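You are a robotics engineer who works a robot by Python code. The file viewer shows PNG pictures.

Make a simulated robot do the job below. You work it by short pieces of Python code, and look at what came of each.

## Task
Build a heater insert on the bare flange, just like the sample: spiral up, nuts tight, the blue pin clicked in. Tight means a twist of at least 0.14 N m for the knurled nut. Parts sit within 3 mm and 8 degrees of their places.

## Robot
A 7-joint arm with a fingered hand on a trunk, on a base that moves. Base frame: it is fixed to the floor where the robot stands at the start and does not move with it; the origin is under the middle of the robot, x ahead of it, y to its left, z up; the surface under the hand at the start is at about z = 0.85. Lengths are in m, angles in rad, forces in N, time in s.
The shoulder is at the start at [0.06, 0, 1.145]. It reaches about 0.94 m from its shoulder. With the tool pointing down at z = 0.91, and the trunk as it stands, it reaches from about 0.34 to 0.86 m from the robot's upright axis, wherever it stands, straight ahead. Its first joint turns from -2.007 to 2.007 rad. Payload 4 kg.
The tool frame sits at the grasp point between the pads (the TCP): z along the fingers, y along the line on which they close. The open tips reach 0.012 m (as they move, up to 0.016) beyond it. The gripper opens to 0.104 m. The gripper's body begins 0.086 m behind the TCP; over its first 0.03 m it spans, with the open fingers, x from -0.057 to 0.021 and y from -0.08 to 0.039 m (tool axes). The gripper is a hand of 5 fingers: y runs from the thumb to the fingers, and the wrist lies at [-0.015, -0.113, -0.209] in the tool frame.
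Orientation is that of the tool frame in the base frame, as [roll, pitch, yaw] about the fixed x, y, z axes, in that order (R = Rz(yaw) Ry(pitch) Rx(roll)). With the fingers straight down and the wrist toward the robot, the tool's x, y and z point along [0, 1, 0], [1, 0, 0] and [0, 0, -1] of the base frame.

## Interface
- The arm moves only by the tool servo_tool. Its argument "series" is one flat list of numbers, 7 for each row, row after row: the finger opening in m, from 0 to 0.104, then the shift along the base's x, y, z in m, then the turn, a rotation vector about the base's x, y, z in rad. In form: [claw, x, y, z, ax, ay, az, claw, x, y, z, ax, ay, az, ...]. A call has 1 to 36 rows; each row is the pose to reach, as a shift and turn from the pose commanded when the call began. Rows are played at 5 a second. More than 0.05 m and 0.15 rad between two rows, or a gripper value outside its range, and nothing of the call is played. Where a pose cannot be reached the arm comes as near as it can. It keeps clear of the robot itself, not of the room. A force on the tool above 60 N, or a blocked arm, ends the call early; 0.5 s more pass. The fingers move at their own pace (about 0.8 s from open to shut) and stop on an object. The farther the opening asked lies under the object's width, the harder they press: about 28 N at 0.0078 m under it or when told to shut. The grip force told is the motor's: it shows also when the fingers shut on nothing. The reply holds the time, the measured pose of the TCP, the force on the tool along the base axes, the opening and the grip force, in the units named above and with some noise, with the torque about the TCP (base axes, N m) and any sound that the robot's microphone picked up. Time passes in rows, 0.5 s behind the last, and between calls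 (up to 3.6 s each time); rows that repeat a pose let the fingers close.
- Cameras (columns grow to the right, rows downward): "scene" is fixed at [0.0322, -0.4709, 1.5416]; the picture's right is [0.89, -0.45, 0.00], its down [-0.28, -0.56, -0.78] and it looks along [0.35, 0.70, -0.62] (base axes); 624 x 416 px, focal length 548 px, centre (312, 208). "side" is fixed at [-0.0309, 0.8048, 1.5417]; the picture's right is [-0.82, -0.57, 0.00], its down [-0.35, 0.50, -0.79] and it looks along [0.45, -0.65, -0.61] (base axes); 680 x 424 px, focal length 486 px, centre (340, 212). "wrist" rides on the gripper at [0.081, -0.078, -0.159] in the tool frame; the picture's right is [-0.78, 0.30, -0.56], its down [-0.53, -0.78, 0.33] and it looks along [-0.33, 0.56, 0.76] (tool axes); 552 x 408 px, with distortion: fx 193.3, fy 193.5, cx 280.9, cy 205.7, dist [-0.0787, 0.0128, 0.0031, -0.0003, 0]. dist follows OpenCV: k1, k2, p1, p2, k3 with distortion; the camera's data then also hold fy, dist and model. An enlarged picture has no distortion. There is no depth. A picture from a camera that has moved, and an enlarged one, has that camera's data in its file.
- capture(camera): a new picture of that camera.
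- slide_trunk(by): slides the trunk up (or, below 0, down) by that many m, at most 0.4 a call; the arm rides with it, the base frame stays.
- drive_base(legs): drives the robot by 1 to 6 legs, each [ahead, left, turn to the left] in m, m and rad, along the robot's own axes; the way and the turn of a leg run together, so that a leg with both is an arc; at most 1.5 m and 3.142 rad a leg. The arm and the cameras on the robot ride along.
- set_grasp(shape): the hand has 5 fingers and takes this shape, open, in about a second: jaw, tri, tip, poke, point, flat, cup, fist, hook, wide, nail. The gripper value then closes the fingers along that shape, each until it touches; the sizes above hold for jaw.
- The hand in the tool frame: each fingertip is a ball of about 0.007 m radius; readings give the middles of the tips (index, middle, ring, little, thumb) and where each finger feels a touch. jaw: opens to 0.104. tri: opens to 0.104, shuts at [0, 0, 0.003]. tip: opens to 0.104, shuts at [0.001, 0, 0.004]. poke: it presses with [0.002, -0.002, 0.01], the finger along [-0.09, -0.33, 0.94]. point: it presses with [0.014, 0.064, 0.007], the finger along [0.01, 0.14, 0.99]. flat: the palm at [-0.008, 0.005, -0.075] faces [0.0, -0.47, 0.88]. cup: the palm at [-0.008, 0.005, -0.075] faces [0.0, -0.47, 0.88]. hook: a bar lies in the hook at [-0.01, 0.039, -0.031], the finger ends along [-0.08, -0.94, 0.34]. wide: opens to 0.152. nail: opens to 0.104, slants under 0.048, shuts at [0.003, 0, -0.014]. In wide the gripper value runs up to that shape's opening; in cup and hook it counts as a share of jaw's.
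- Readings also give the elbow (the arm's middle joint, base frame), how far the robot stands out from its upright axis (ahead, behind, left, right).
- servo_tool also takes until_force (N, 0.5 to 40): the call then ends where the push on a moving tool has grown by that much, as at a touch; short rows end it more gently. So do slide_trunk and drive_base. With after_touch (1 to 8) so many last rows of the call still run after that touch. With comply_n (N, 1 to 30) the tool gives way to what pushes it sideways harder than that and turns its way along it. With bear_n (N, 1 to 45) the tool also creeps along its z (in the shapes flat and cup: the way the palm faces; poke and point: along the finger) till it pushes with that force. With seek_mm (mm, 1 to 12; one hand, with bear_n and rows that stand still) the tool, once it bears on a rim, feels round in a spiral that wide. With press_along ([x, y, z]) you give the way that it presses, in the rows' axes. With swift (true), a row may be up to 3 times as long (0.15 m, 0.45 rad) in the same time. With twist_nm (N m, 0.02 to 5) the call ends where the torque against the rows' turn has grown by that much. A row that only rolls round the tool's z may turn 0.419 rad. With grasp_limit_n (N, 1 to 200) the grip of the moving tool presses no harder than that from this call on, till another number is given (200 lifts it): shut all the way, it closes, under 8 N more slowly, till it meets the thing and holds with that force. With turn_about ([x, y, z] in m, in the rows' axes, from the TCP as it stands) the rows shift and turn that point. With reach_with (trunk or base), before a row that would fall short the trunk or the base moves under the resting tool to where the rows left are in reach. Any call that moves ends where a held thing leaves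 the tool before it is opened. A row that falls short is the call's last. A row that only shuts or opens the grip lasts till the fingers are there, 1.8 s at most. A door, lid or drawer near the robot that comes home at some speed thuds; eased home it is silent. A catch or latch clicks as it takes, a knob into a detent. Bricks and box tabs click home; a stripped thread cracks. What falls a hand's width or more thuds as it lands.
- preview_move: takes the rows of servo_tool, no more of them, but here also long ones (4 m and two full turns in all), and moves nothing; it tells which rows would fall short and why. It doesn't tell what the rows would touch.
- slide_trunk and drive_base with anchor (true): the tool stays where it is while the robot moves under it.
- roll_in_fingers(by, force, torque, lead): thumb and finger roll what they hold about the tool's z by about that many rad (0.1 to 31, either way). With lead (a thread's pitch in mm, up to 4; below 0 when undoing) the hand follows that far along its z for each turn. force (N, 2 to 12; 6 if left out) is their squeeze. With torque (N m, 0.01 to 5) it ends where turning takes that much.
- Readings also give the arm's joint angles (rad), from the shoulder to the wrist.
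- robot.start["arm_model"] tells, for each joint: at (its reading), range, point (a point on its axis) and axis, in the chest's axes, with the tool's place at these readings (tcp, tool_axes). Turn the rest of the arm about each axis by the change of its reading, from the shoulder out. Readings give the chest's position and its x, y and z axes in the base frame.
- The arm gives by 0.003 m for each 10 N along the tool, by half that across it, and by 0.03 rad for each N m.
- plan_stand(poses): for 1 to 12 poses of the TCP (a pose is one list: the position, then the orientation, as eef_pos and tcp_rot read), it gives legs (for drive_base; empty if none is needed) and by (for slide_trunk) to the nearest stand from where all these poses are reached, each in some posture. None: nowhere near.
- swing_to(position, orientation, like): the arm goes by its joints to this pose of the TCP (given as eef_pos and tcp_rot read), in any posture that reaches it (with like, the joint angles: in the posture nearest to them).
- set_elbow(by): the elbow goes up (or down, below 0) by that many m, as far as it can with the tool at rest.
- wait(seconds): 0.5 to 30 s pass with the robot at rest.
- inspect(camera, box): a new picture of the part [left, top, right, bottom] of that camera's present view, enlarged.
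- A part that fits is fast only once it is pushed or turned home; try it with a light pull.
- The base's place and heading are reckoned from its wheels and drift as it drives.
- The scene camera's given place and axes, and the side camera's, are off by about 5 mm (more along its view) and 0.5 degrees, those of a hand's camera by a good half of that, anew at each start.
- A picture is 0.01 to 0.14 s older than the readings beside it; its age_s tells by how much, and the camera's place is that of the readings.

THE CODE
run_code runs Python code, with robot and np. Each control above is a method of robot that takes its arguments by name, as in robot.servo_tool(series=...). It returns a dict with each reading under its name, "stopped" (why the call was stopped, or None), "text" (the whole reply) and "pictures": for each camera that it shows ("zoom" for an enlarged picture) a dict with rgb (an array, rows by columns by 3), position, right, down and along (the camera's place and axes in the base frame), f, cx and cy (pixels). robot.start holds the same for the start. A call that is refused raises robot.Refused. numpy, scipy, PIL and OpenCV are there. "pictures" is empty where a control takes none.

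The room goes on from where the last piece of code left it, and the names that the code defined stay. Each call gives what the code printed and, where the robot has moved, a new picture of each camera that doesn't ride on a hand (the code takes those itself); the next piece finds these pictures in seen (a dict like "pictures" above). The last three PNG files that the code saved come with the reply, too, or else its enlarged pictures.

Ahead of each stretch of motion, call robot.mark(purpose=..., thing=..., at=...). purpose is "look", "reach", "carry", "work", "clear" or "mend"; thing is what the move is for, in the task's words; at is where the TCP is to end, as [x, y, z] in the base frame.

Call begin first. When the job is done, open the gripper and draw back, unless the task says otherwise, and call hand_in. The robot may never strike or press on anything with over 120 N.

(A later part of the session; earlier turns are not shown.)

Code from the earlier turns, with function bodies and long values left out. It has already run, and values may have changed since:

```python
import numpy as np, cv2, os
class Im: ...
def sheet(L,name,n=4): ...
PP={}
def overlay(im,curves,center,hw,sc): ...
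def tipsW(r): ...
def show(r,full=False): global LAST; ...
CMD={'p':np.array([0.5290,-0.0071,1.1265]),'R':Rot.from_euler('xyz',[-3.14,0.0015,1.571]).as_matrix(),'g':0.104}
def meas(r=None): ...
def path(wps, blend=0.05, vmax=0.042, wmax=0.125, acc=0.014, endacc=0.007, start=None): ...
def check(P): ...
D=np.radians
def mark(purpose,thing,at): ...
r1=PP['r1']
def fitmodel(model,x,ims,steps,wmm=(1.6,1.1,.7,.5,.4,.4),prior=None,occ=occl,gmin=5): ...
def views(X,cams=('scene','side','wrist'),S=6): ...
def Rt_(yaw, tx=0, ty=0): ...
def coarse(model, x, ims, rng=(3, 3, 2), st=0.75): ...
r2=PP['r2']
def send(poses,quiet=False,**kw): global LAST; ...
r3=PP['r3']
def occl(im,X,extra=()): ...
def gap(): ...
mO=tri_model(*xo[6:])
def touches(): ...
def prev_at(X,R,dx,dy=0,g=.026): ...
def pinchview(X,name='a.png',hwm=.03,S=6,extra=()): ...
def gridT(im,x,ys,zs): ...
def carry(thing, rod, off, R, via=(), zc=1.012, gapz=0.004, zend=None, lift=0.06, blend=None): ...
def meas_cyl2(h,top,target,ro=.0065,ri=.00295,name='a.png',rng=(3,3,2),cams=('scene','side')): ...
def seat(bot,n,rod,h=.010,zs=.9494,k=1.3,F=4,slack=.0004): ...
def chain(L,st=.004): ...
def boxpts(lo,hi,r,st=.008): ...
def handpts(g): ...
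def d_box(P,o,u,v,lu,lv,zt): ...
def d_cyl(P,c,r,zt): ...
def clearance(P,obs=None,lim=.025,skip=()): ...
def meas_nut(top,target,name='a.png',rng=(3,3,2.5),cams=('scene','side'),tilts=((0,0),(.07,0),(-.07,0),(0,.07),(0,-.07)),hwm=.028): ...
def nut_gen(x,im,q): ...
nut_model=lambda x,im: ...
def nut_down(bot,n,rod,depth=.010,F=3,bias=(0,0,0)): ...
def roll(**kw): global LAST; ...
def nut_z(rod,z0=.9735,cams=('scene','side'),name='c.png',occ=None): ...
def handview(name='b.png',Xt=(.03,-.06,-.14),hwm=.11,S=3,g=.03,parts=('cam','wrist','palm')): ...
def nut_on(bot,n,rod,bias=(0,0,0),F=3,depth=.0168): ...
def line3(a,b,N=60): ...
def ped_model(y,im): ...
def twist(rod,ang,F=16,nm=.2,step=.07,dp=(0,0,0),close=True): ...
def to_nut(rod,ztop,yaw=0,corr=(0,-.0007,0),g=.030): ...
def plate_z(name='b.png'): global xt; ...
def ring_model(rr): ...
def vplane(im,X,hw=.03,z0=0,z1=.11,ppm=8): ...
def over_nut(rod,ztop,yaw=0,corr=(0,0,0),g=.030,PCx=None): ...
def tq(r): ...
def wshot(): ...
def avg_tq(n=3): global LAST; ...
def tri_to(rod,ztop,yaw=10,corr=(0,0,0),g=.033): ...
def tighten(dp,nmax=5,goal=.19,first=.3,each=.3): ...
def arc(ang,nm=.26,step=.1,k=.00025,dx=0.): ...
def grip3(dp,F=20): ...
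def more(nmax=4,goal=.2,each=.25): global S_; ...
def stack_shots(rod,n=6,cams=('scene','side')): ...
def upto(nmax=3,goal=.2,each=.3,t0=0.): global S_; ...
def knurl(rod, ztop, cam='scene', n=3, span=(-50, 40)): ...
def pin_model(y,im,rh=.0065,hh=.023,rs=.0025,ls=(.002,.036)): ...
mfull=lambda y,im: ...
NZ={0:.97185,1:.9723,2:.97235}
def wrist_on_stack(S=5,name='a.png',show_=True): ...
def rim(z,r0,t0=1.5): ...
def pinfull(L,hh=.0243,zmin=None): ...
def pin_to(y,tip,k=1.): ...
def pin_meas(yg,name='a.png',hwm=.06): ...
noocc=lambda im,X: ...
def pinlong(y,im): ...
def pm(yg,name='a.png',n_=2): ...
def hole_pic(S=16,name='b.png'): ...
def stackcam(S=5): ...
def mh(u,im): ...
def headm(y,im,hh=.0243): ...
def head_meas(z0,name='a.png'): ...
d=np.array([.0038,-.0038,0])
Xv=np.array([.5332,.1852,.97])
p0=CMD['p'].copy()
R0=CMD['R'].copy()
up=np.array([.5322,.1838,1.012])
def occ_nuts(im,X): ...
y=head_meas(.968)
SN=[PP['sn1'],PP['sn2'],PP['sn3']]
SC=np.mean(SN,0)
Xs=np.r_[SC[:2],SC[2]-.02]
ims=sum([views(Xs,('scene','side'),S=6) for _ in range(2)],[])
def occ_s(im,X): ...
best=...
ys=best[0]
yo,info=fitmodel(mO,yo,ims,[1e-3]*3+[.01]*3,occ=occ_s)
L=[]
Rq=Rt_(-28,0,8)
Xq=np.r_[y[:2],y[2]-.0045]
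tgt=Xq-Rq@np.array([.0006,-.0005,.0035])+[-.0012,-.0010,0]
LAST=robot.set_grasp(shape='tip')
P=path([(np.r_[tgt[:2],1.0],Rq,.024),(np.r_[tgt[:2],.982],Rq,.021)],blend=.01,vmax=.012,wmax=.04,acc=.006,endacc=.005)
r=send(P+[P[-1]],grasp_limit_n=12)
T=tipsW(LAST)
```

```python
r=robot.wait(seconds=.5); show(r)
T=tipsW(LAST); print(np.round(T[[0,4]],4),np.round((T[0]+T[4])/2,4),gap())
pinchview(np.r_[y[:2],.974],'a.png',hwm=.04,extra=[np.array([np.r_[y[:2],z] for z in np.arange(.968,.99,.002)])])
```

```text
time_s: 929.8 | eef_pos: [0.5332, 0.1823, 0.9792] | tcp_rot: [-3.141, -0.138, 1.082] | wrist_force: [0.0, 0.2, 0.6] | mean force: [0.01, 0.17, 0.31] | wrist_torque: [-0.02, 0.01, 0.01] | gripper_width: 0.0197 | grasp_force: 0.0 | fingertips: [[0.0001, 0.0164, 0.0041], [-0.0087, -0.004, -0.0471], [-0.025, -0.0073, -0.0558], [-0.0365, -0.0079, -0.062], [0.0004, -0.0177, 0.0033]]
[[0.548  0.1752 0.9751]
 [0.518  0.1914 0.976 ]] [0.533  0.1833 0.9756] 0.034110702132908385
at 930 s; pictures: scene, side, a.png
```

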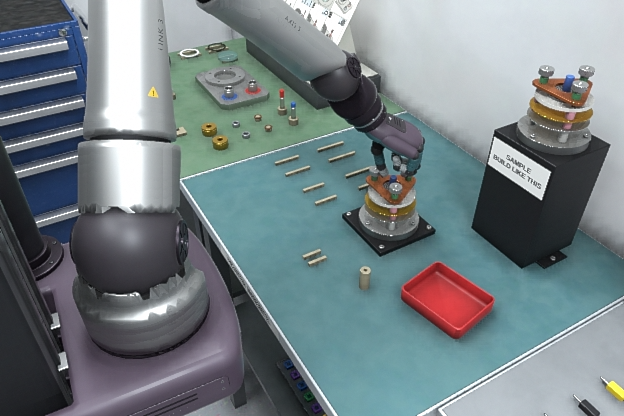

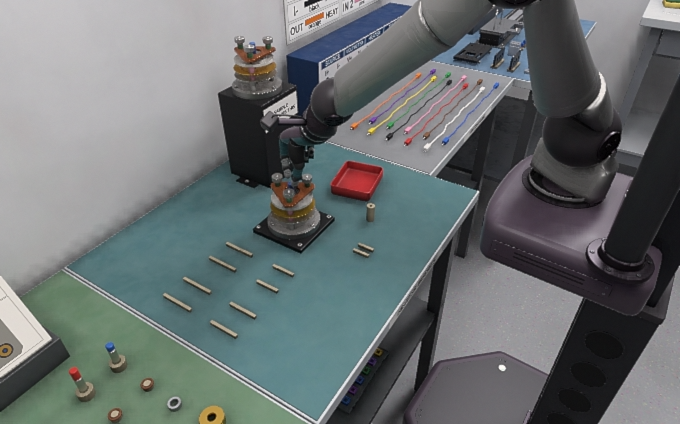

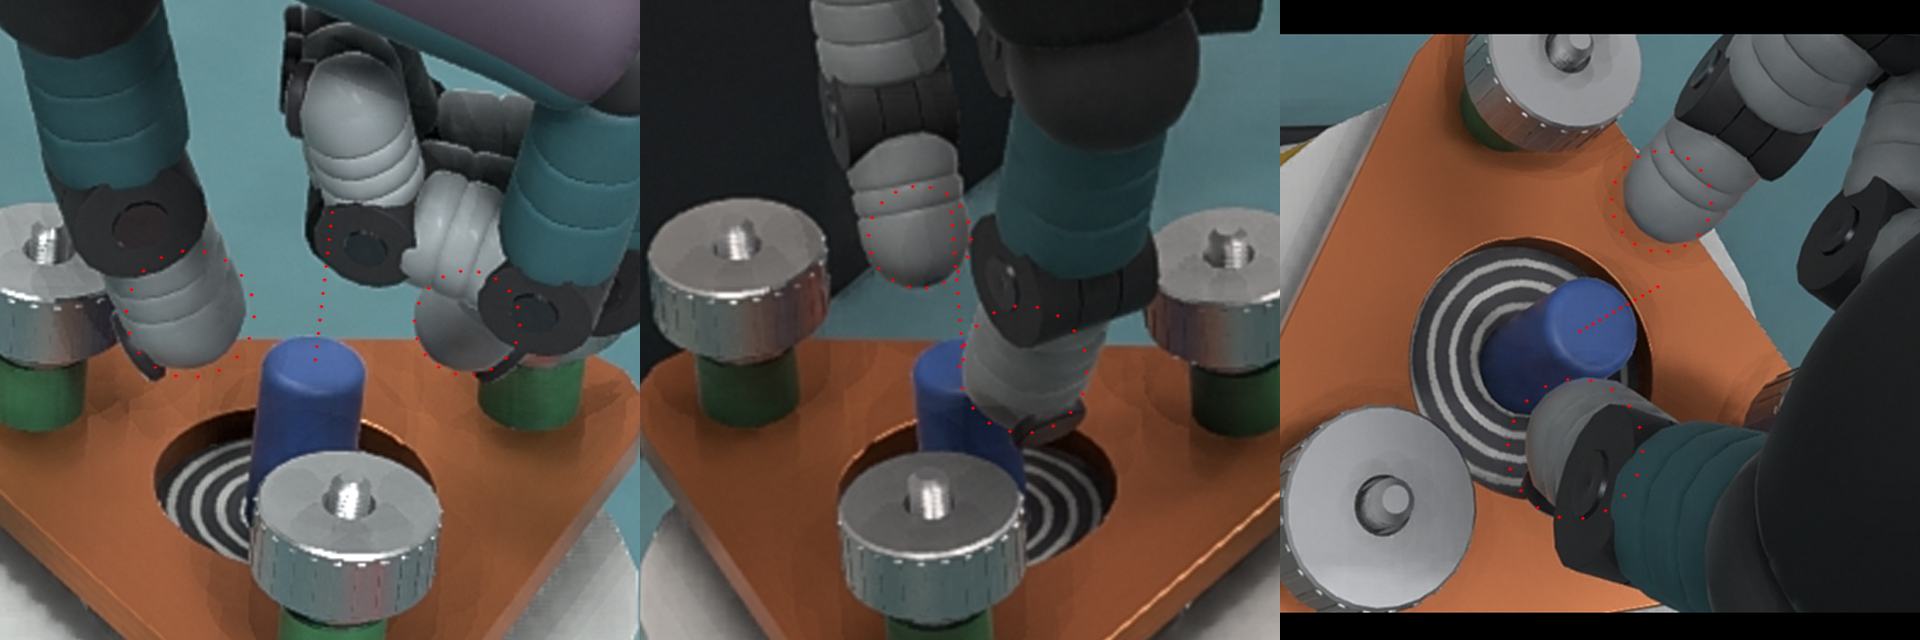

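```python
p0=CMD['p'].copy(); R0=CMD['R'].copy(); g0=CMD['g']
d=np.array([.0003,.0007,0])
P=[(p0+d*k+[0,0,-dz],R0,g0) for k,dz in((.5,.003),(1,.007),(1,.0105),(1,.0128),(1,.0133))]
r=send(P,until_force=5); print(r['stopped'])
if not r['stopped']:
    mark('work','blue pin',CMD['p']+[0,0,.004])
    p0=CMD['p'].copy()
    r=send([(p0,R0,0)]*3,grasp_limit_n=13); print(gap(),touches())
    pinchview(np.r_[y[:2],.966],'a.png',hwm=.04)
```

```text
time_s: 931.2 | eef_pos: [0.5344, 0.1827, 0.9646] | tcp_rot: [-3.141, -0.138, 1.082] | wrist_force: [-0.4, -0.4, -0.3] | wrist_torque: [-0.03, -0.04, 0.04] | gripper_width: 0.0203 | grasp_force: 0.0 | fingertips: [[0.0001, 0.0164, 0.0041], [-0.0087, -0.004, -0.0471], [-0.025, -0.0073, -0.0558], [-0.0365, -0.0079, -0.062], [0.0004, -0.0177, 0.0033]] | joints allow a turn about the tool's z of: [2.793, -6.283]
None
time_s: 933.2 | eef_pos: [0.5349, 0.1828, 0.9646] | tcp_rot: [3.14, -0.138, 1.082] | wrist_force: [0.9, -1.6, 0.4] | mean force: [0.56, -0.67, 0.33] | wrist_torque: [-0.03, -0.06, 0.05] | gripper_width: 0.0062 | grasp_force: 13.1 | fingertips: [[0.0019, 0.0095, 0.0052], [-0.0079, -0.0041, -0.0574], [-0.0251, -0.0052, -0.0641], [-0.037, -0.0057, -0.0691], [-0.0009, -0.0124, 0.0021]] | touch: [[0.0023, 0.0047, 0.0044], -, -, -, [0.0005, -0.0072, 0.0027]] | joints allow a turn about the tool's z of: [2.793, -6.283]
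0.022294842452908248 [[0.4, -4.8, -0.8], None, None, None, [1.4, 5.2, 0.6]]
at 933 s; pictures: scene, side, a.png
```

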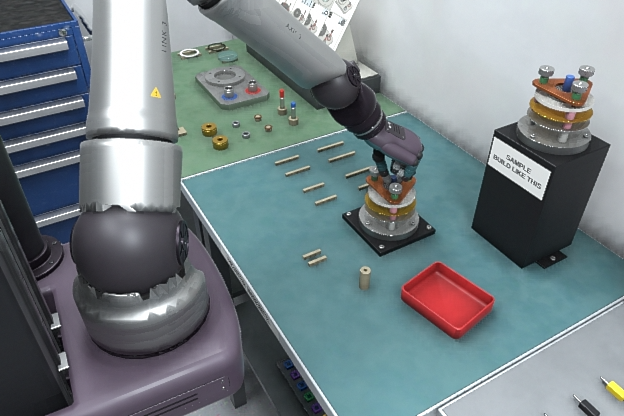

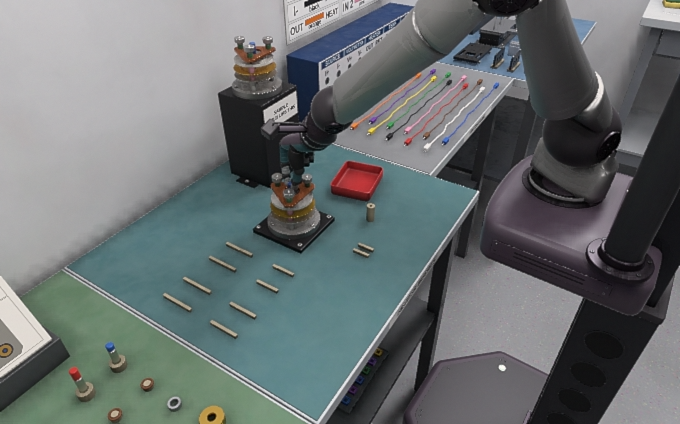

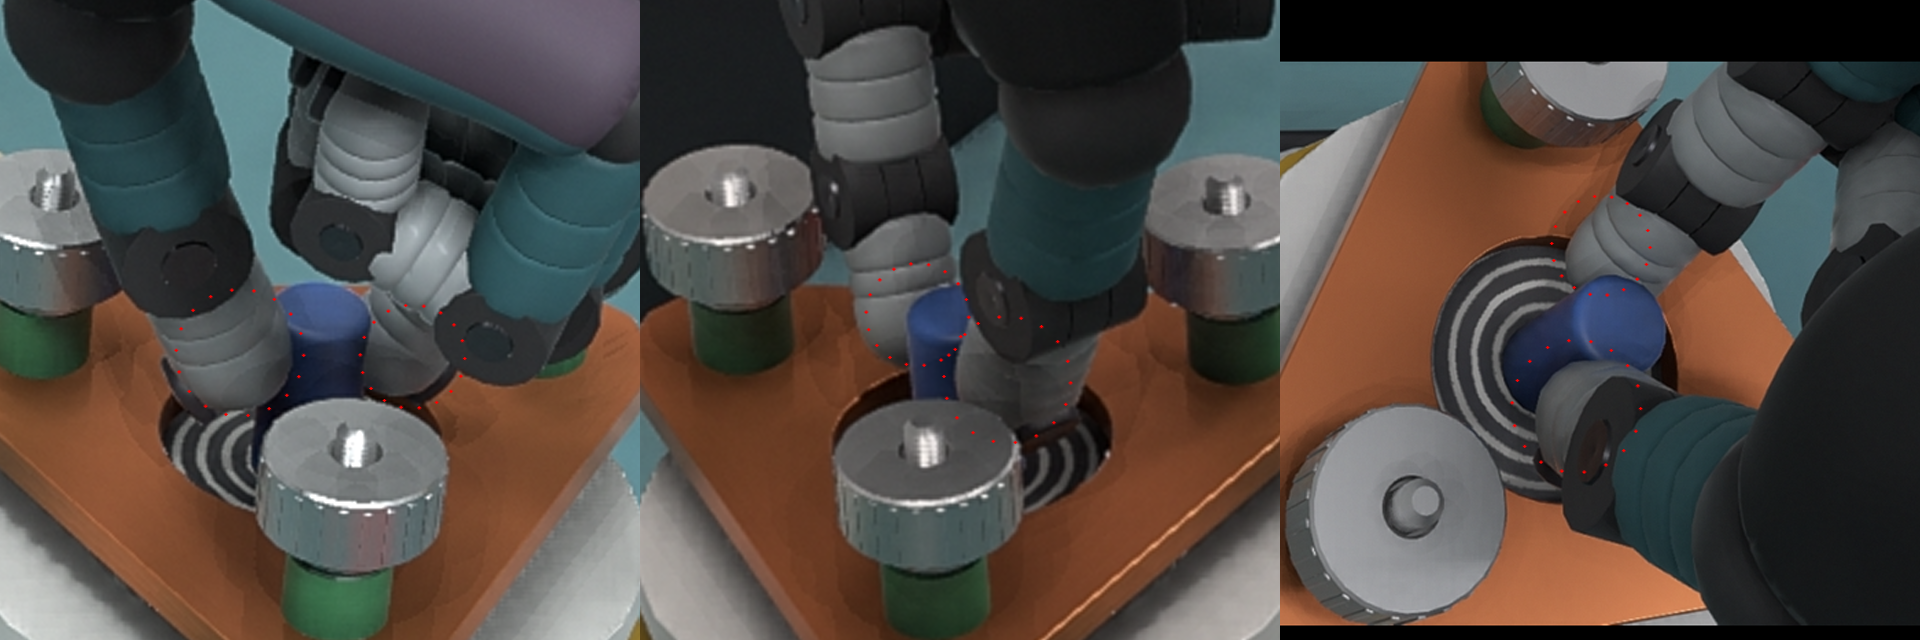

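```python
p0=CMD['p'].copy(); R0=CMD['R'].copy()
r=send([(p0+[0,0,dz],R0,0) for dz in(.002,.004,.0055,.0055,.0055,.0055)]); print(r['stopped'],gap(),touches())
y=head_meas(.9676,'a.png')
```

```text
time_s: 935.0 | eef_pos: [0.5341, 0.1815, 0.9698] | tcp_rot: [-3.141, -0.138, 1.082] | wrist_force: [0.6, -2.5, -1.9] | mean force: [0.1, -1.85, -4.49] | wrist_torque: [-0.04, 0.05, -0.03] | gripper_width: 0.005 | grasp_force: 12.8 | fingertips: [[0.0044, 0.0078, 0.005], [-0.0082, -0.0016, -0.0571], [-0.0252, -0.0043, -0.0657], [-0.0372, -0.0049, -0.0706], [0.0023, -0.0138, 0.003]] | touch: [[0.0036, 0.0042, 0.0035], -, -, -, [0.0032, -0.0087, 0.0028]] | joints allow a turn about the tool's z of: [2.793, -6.283]
None 0.021793806459634354 [[-0.8, -3.6, -1.5], None, None, None, [0.9, 5.1, -0.2]]
top [0.5333 0.1858 0.9712] tilt [-0.06  0.28] {'med': 0.102, 'n': 120, 'sd': array([0.07, 0.08, 0.07, 4.06, 4.27])}
at 935 s; pictures: scene, side, a.png
```

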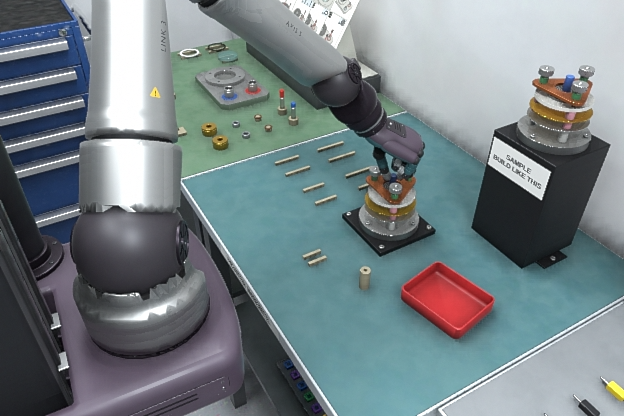

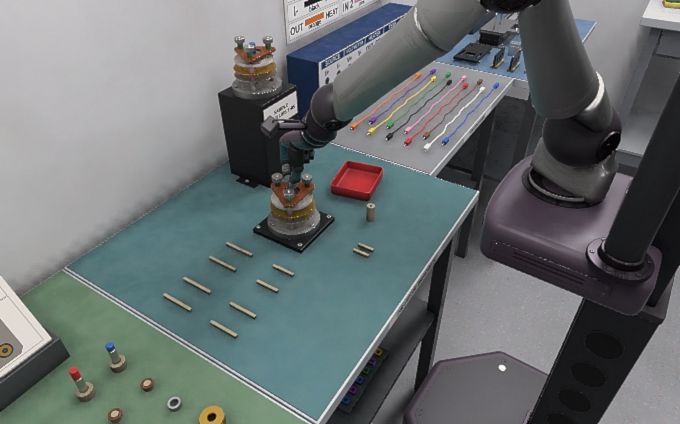

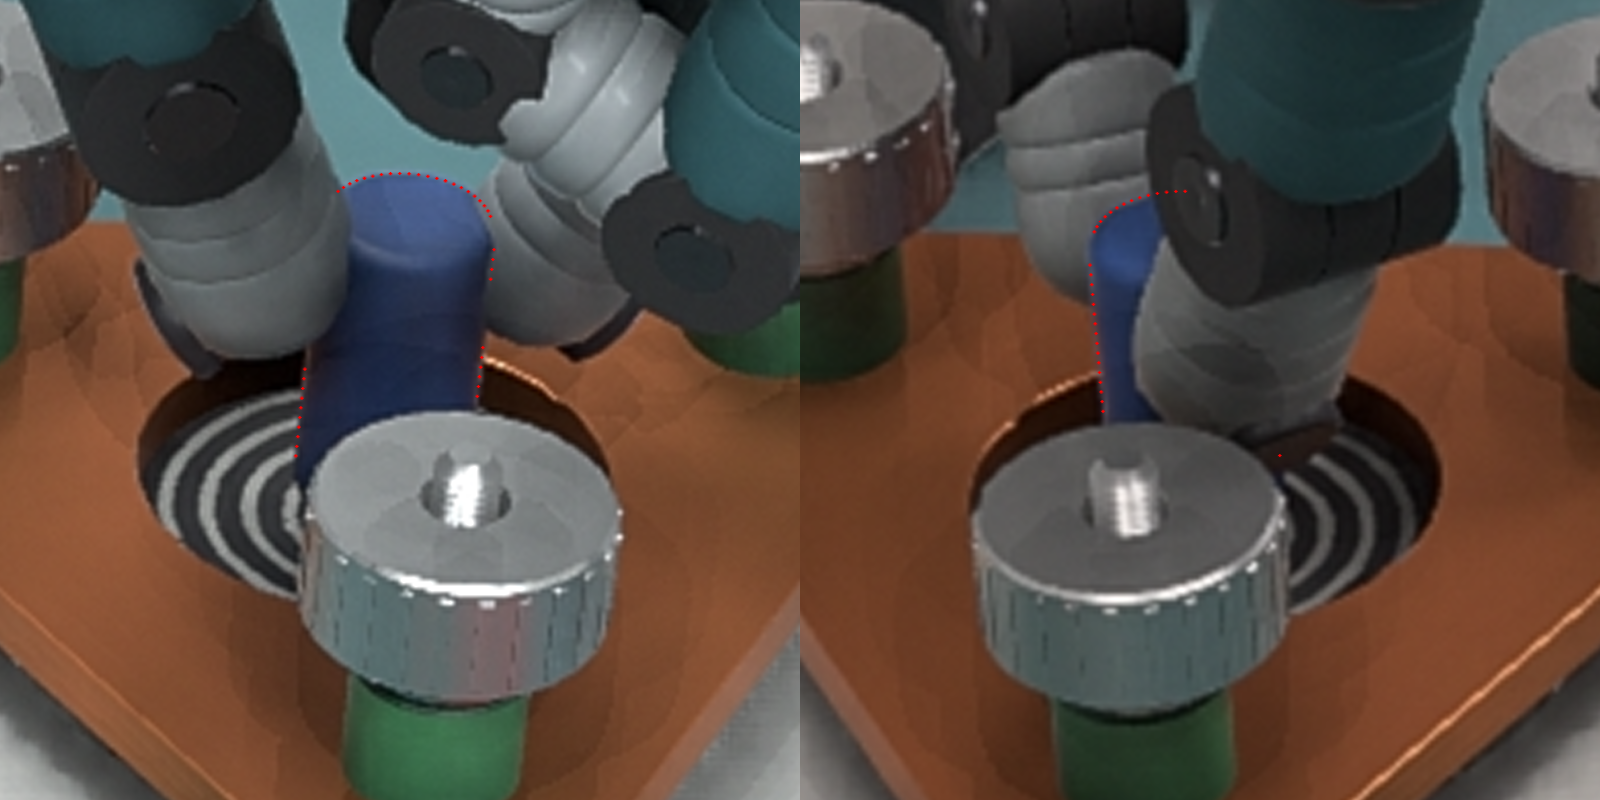

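```python
p0=CMD['p'].copy(); R0=CMD['R'].copy()
mark('mend','blue pin',p0+[0,0,.011])
r=send([(p0+[0,dy,dz],R0,0) for dy,dz in((-.0004,.003),(-.0007,.006),(-.0008,.009),(-.0008,.0112),(-.0008,.0112),(-.0008,.0112))]); print(r['stopped'],gap(),touches())
y=head_meas(.982,'a.png')
hole_pic(8)
```

```text
time_s: 936.7 | eef_pos: [0.534, 0.1822, 0.9826] | tcp_rot: [3.138, -0.137, 1.083] | wrist_force: [0.1, -1.3, -7.9] | mean force: [0.47, -1.87, -8.24] | wrist_torque: [-0.04, -0.02, 0.0] | gripper_width: 0.0045 | grasp_force: 13.6 | fingertips: [[0.0044, 0.0078, 0.005], [-0.0082, -0.0016, -0.0571], [-0.0252, -0.0043, -0.0657], [-0.0372, -0.0049, -0.0706], [0.0045, -0.014, 0.0022]] | touch: [[0.0032, 0.0039, 0.0055], -, -, -, [0.0042, -0.008, 0.003]] | joints allow a turn about the tool's z of: [2.618, -1.047]
None 0.02197930845135943 [[-1.2, -3.9, 0.5], None, None, None, [-0.3, 6.0, 0.8]]
top [0.5339 0.186  0.9833] tilt [ 0.11 -0.23] {'med': 0.086, 'n': 223, 'sd': array([0.06, 0.07, 0.05, 3.6 , 3.83])}
at 937 s; pictures: scene, side, a.png, b.png
```

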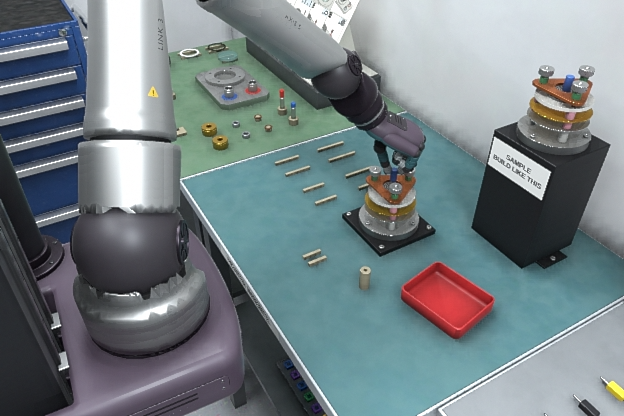

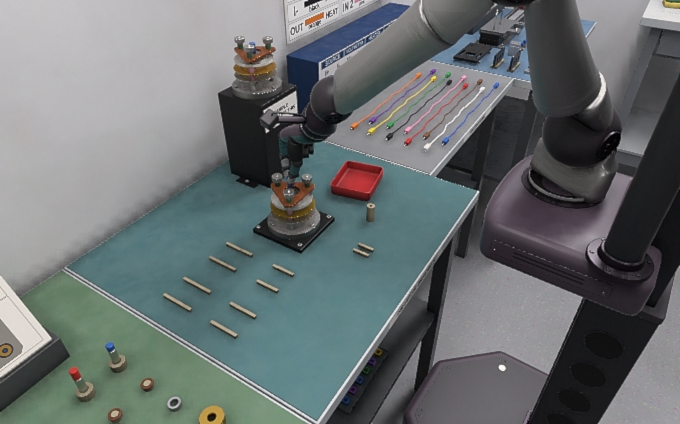

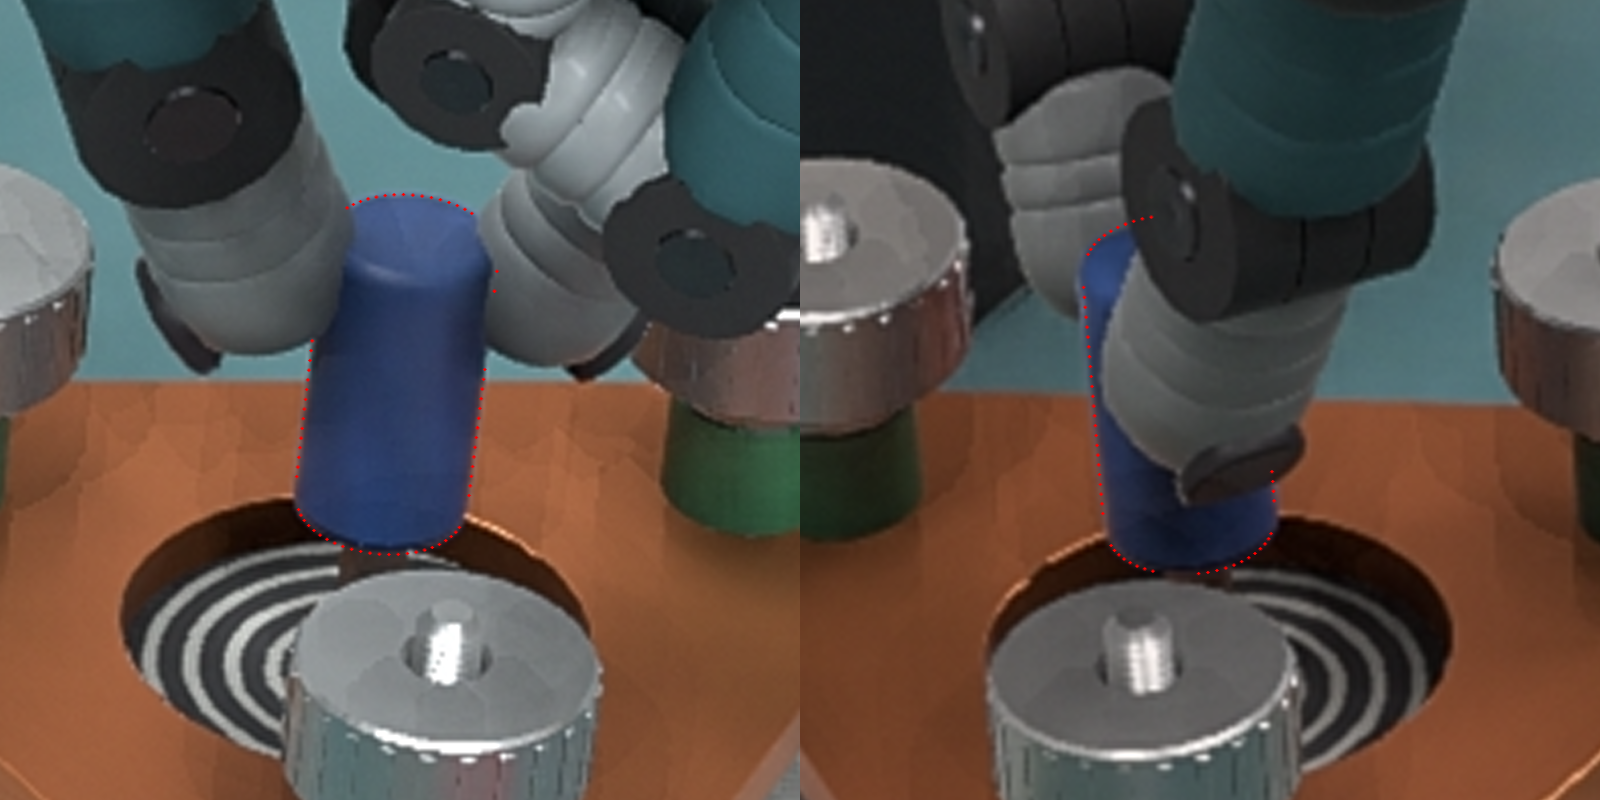

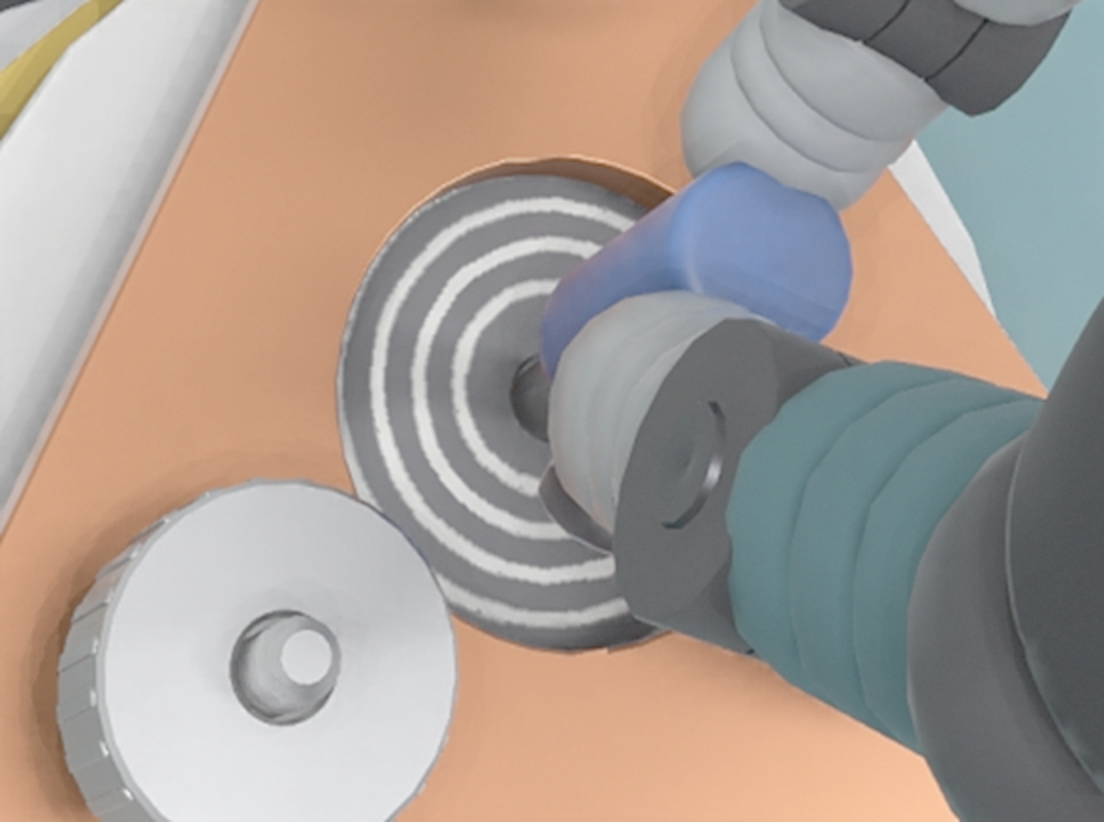

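```python
p0=CMD['p'].copy(); R0=CMD['R'].copy()
mark('work','blue pin',p0-[0,0,.017])
r=send([(p0+[-.0003,-.0009,-.002],R0,0)]+[(p0+[-.0005,-.0016,-.0036],R0,0)]*3); print(r['stopped'],gap(),touches())
y=head_meas(.9833,'a.png')
hole_pic(8)
```

```text
time_s: 937.6 | eef_pos: [0.533, 0.1796, 0.983] | tcp_rot: [3.139, -0.139, 1.081] | wrist_force: [0.5, -0.1, 0.5] | mean force: [1.06, -0.51, 0.2] | wrist_torque: [-0.01, -0.01, -0.01] | gripper_width: 0.0048 | grasp_force: 12.9 | fingertips: [[0.0044, 0.0078, 0.005], [-0.0082, -0.0016, -0.0571], [-0.0252, -0.0043, -0.0657], [-0.0372, -0.0049, -0.0706], [0.0052, -0.0129, 0.0027]] | touch: [[0.0028, 0.005, 0.0048], -, -, -, [0.0044, -0.0077, 0.0026]] | joints allow a turn about the tool's z of: [2.793, -1.047]
None 0.020842744540966768 [[-1.6, -2.8, -0.2], None, None, None, [-0.8, 5.2, -0.1]]
top [0.5331 0.1849 0.9834] tilt [-0.04 -0.37] {'med': 0.077, 'n': 218, 'sd': array([0.06, 0.07, 0.05, 3.59, 3.94])}
at 938 s; pictures: scene, side, a.png, b.png
```

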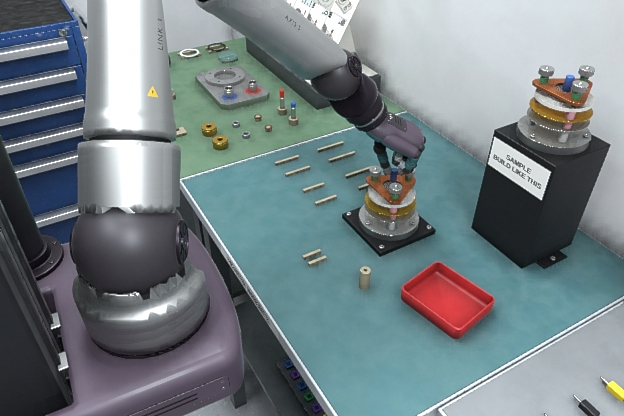

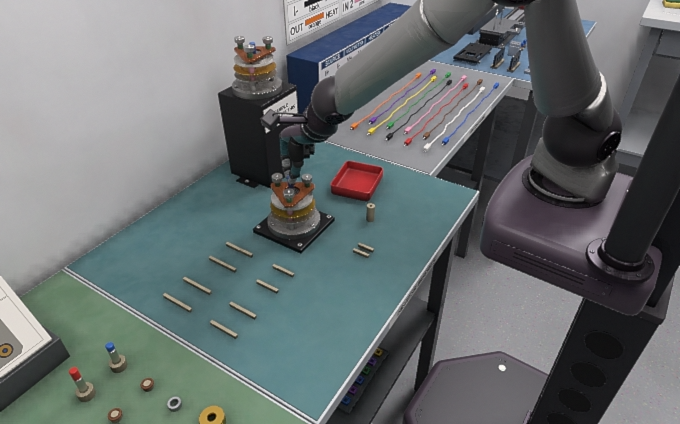

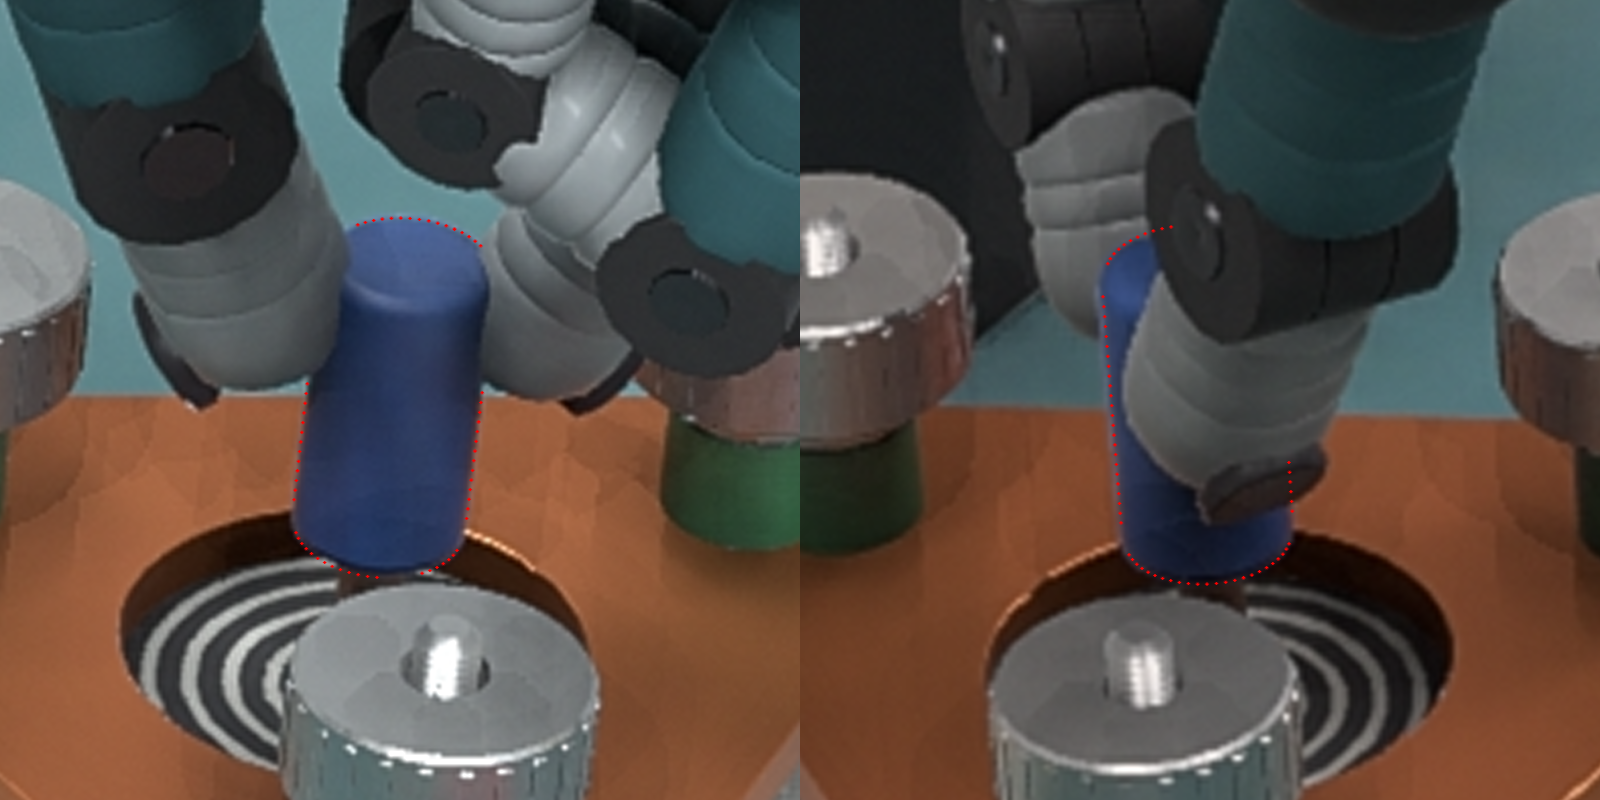

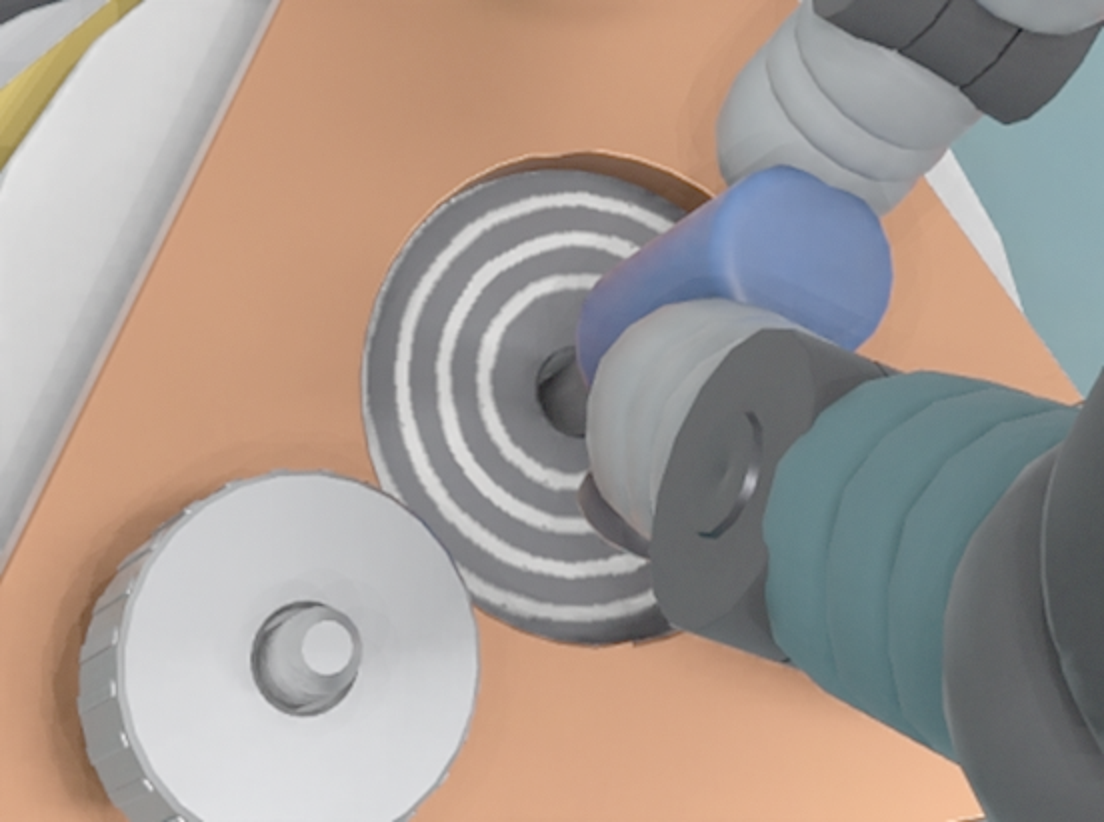

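```python
p0=CMD['p'].copy(); R0=CMD['R'].copy()
r=send([(p0,R0,0)]*14,bear_n=14,press_along=[0,0,-1]); print(r['stopped'],gap(),touches())
y=head_meas(min(.9834,max(.9676,meas()[0][2]+.003)),'a.png')
hole_pic(8)
```

```text
time_s: 940.6 | eef_pos: [0.5329, 0.1798, 0.9827] | tcp_rot: [3.139, -0.139, 1.081] | wrist_force: [2.5, 0.7, 4.0] | mean force: [1.76, 0.43, 3.8] | wrist_torque: [-0.02, 0.0, -0.03] | gripper_width: 0.0048 | grasp_force: 13.0 | fingertips: [[0.0037, 0.0083, 0.0052], [-0.0082, -0.0016, -0.0571], [-0.0252, -0.0043, -0.0657], [-0.0372, -0.0049, -0.0706], [0.0051, -0.013, 0.0029]] | touch: [[0.003, 0.0047, 0.0053], -, -, -, [0.0022, -0.0079, 0.0033]] | joints allow a turn about the tool's z of: [2.793, -1.047]
None 0.021469513268819115 [[-0.7, -3.6, 0.1], None, None, None, [-2.9, 5.1, 0.4]]
top [0.5329 0.1847 0.9833] tilt [-0.13 -0.38] {'med': 0.081, 'n': 214, 'sd': array([0.07, 0.07, 0.05, 3.58, 3.91])}
at 941 s; pictures: scene, side, a.png, b.png
```

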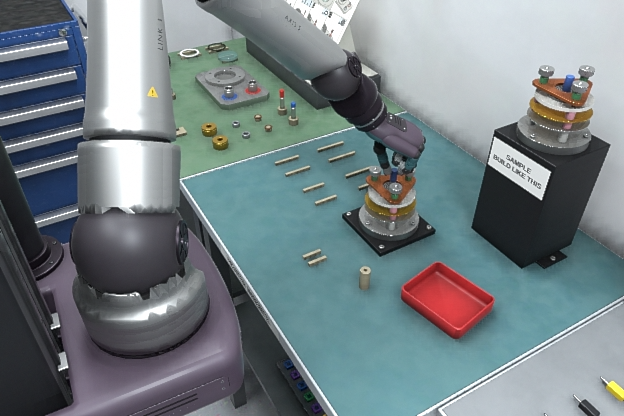

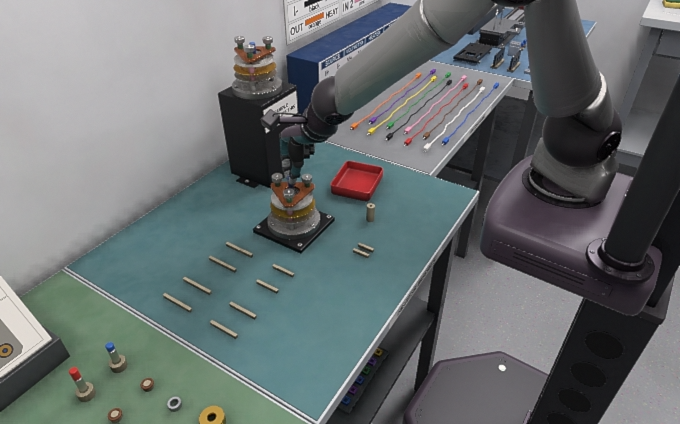

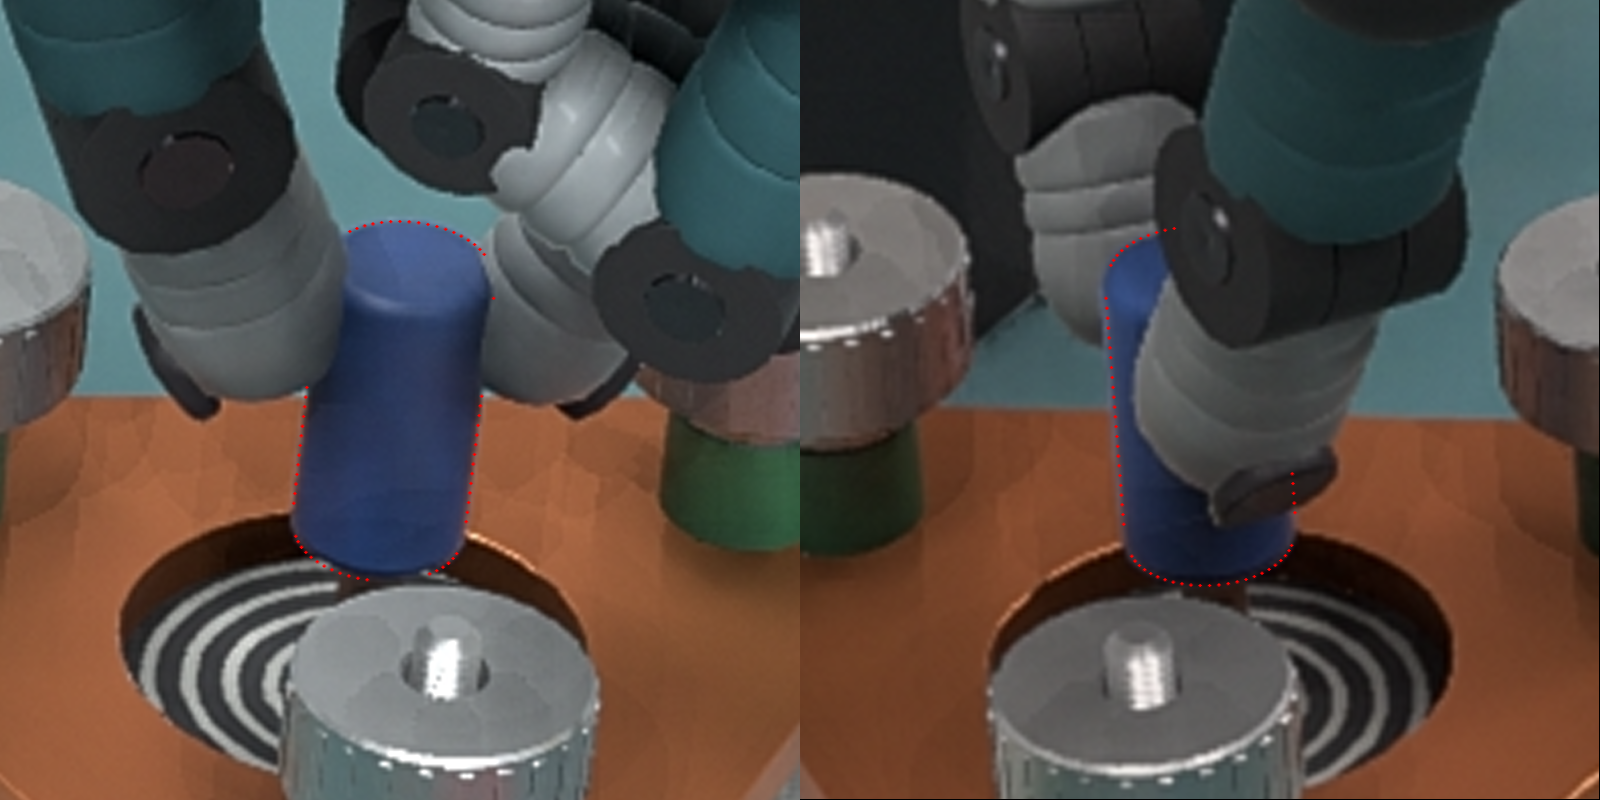

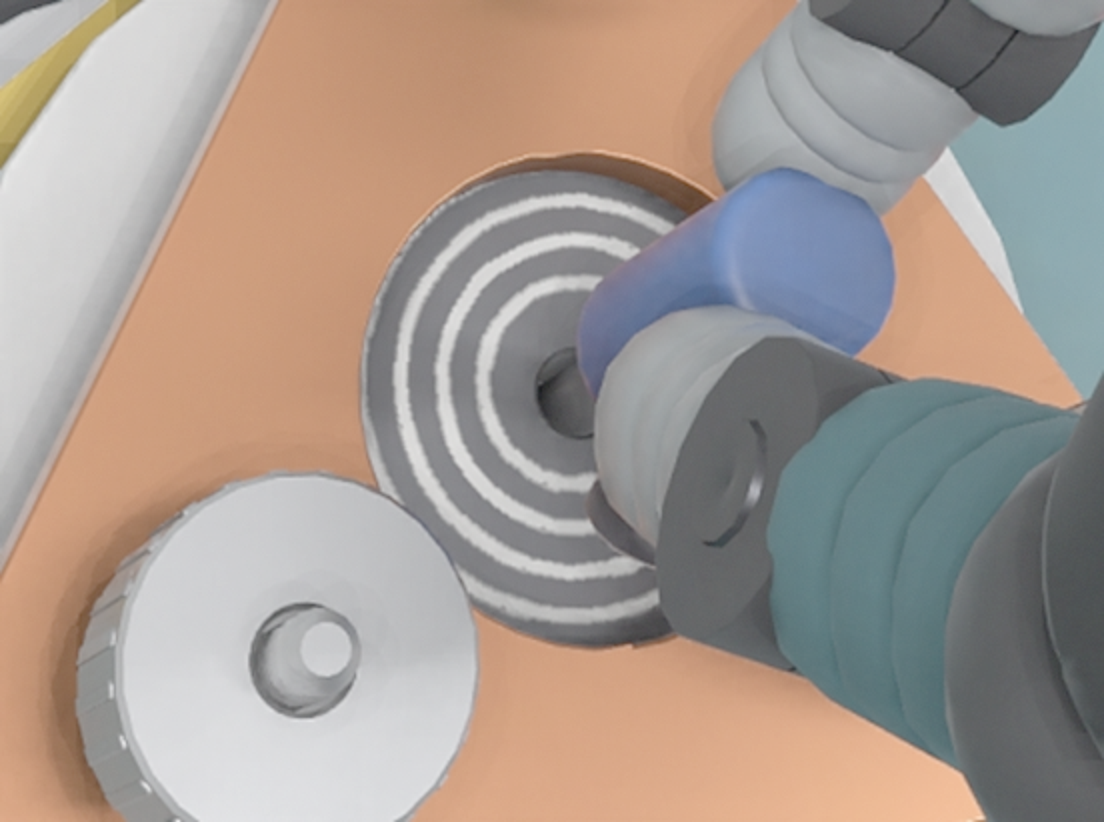

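```python
p0=CMD['p'].copy(); R0=CMD['R'].copy()
P=[(p0+[.0007*min(1,i/2),.0002*min(1,i/2),-.0018*i],R0,0) for i in range(1,13)]
r=send(P+[P[-1]]*2,until_force=11); print(r['stopped'],gap(),touches())
y=head_meas(min(.9834,max(.9676,meas()[0][2]+.002)),'a.png')
hole_pic(8)
```

```text
time_s: 944.0 | eef_pos: [0.5363, 0.1822, 0.9662] | tcp_rot: [3.14, -0.145, 1.085] | wrist_force: [-2.2, 1.3, -0.4] | mean force: [-1.44, 1.91, 14.04] | wrist_torque: [0.01, -0.01, 0.02] | gripper_width: 0.0055 | grasp_force: 12.7 | fingertips: [[0.0013, 0.0083, 0.0039], [-0.0082, -0.0016, -0.0571], [-0.0252, -0.0043, -0.0657], [-0.0372, -0.0049, -0.0706], [0.0007, -0.014, 0.0026]] | touch: [[0.0018, 0.0038, 0.0039], -, -, -, [0.0007, -0.0087, 0.0035]] | joints allow a turn about the tool's z of: [2.793, -6.283] | stopped in row 14: the force on the tool changed by as much as was asked; the commanded pose now lies on the row's line, as far along as the tool got
stopped in row 14: the force on the tool changed by as much as was asked; the commanded pose now lies on the row's line, as far along as the tool got 0.022345916852973387 [[0.5, -4.5, 0.0], None, None, None, [0.0, 5.3, 0.9]]
top [0.5331 0.1853 0.9673] tilt [-0.36  0.27] {'med': 0.082, 'n': 106, 'sd': array([0.06, 0.07, 0.07, 4.18, 4.36])}
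at 944 s; pictures: scene, side, a.png, b.png
```

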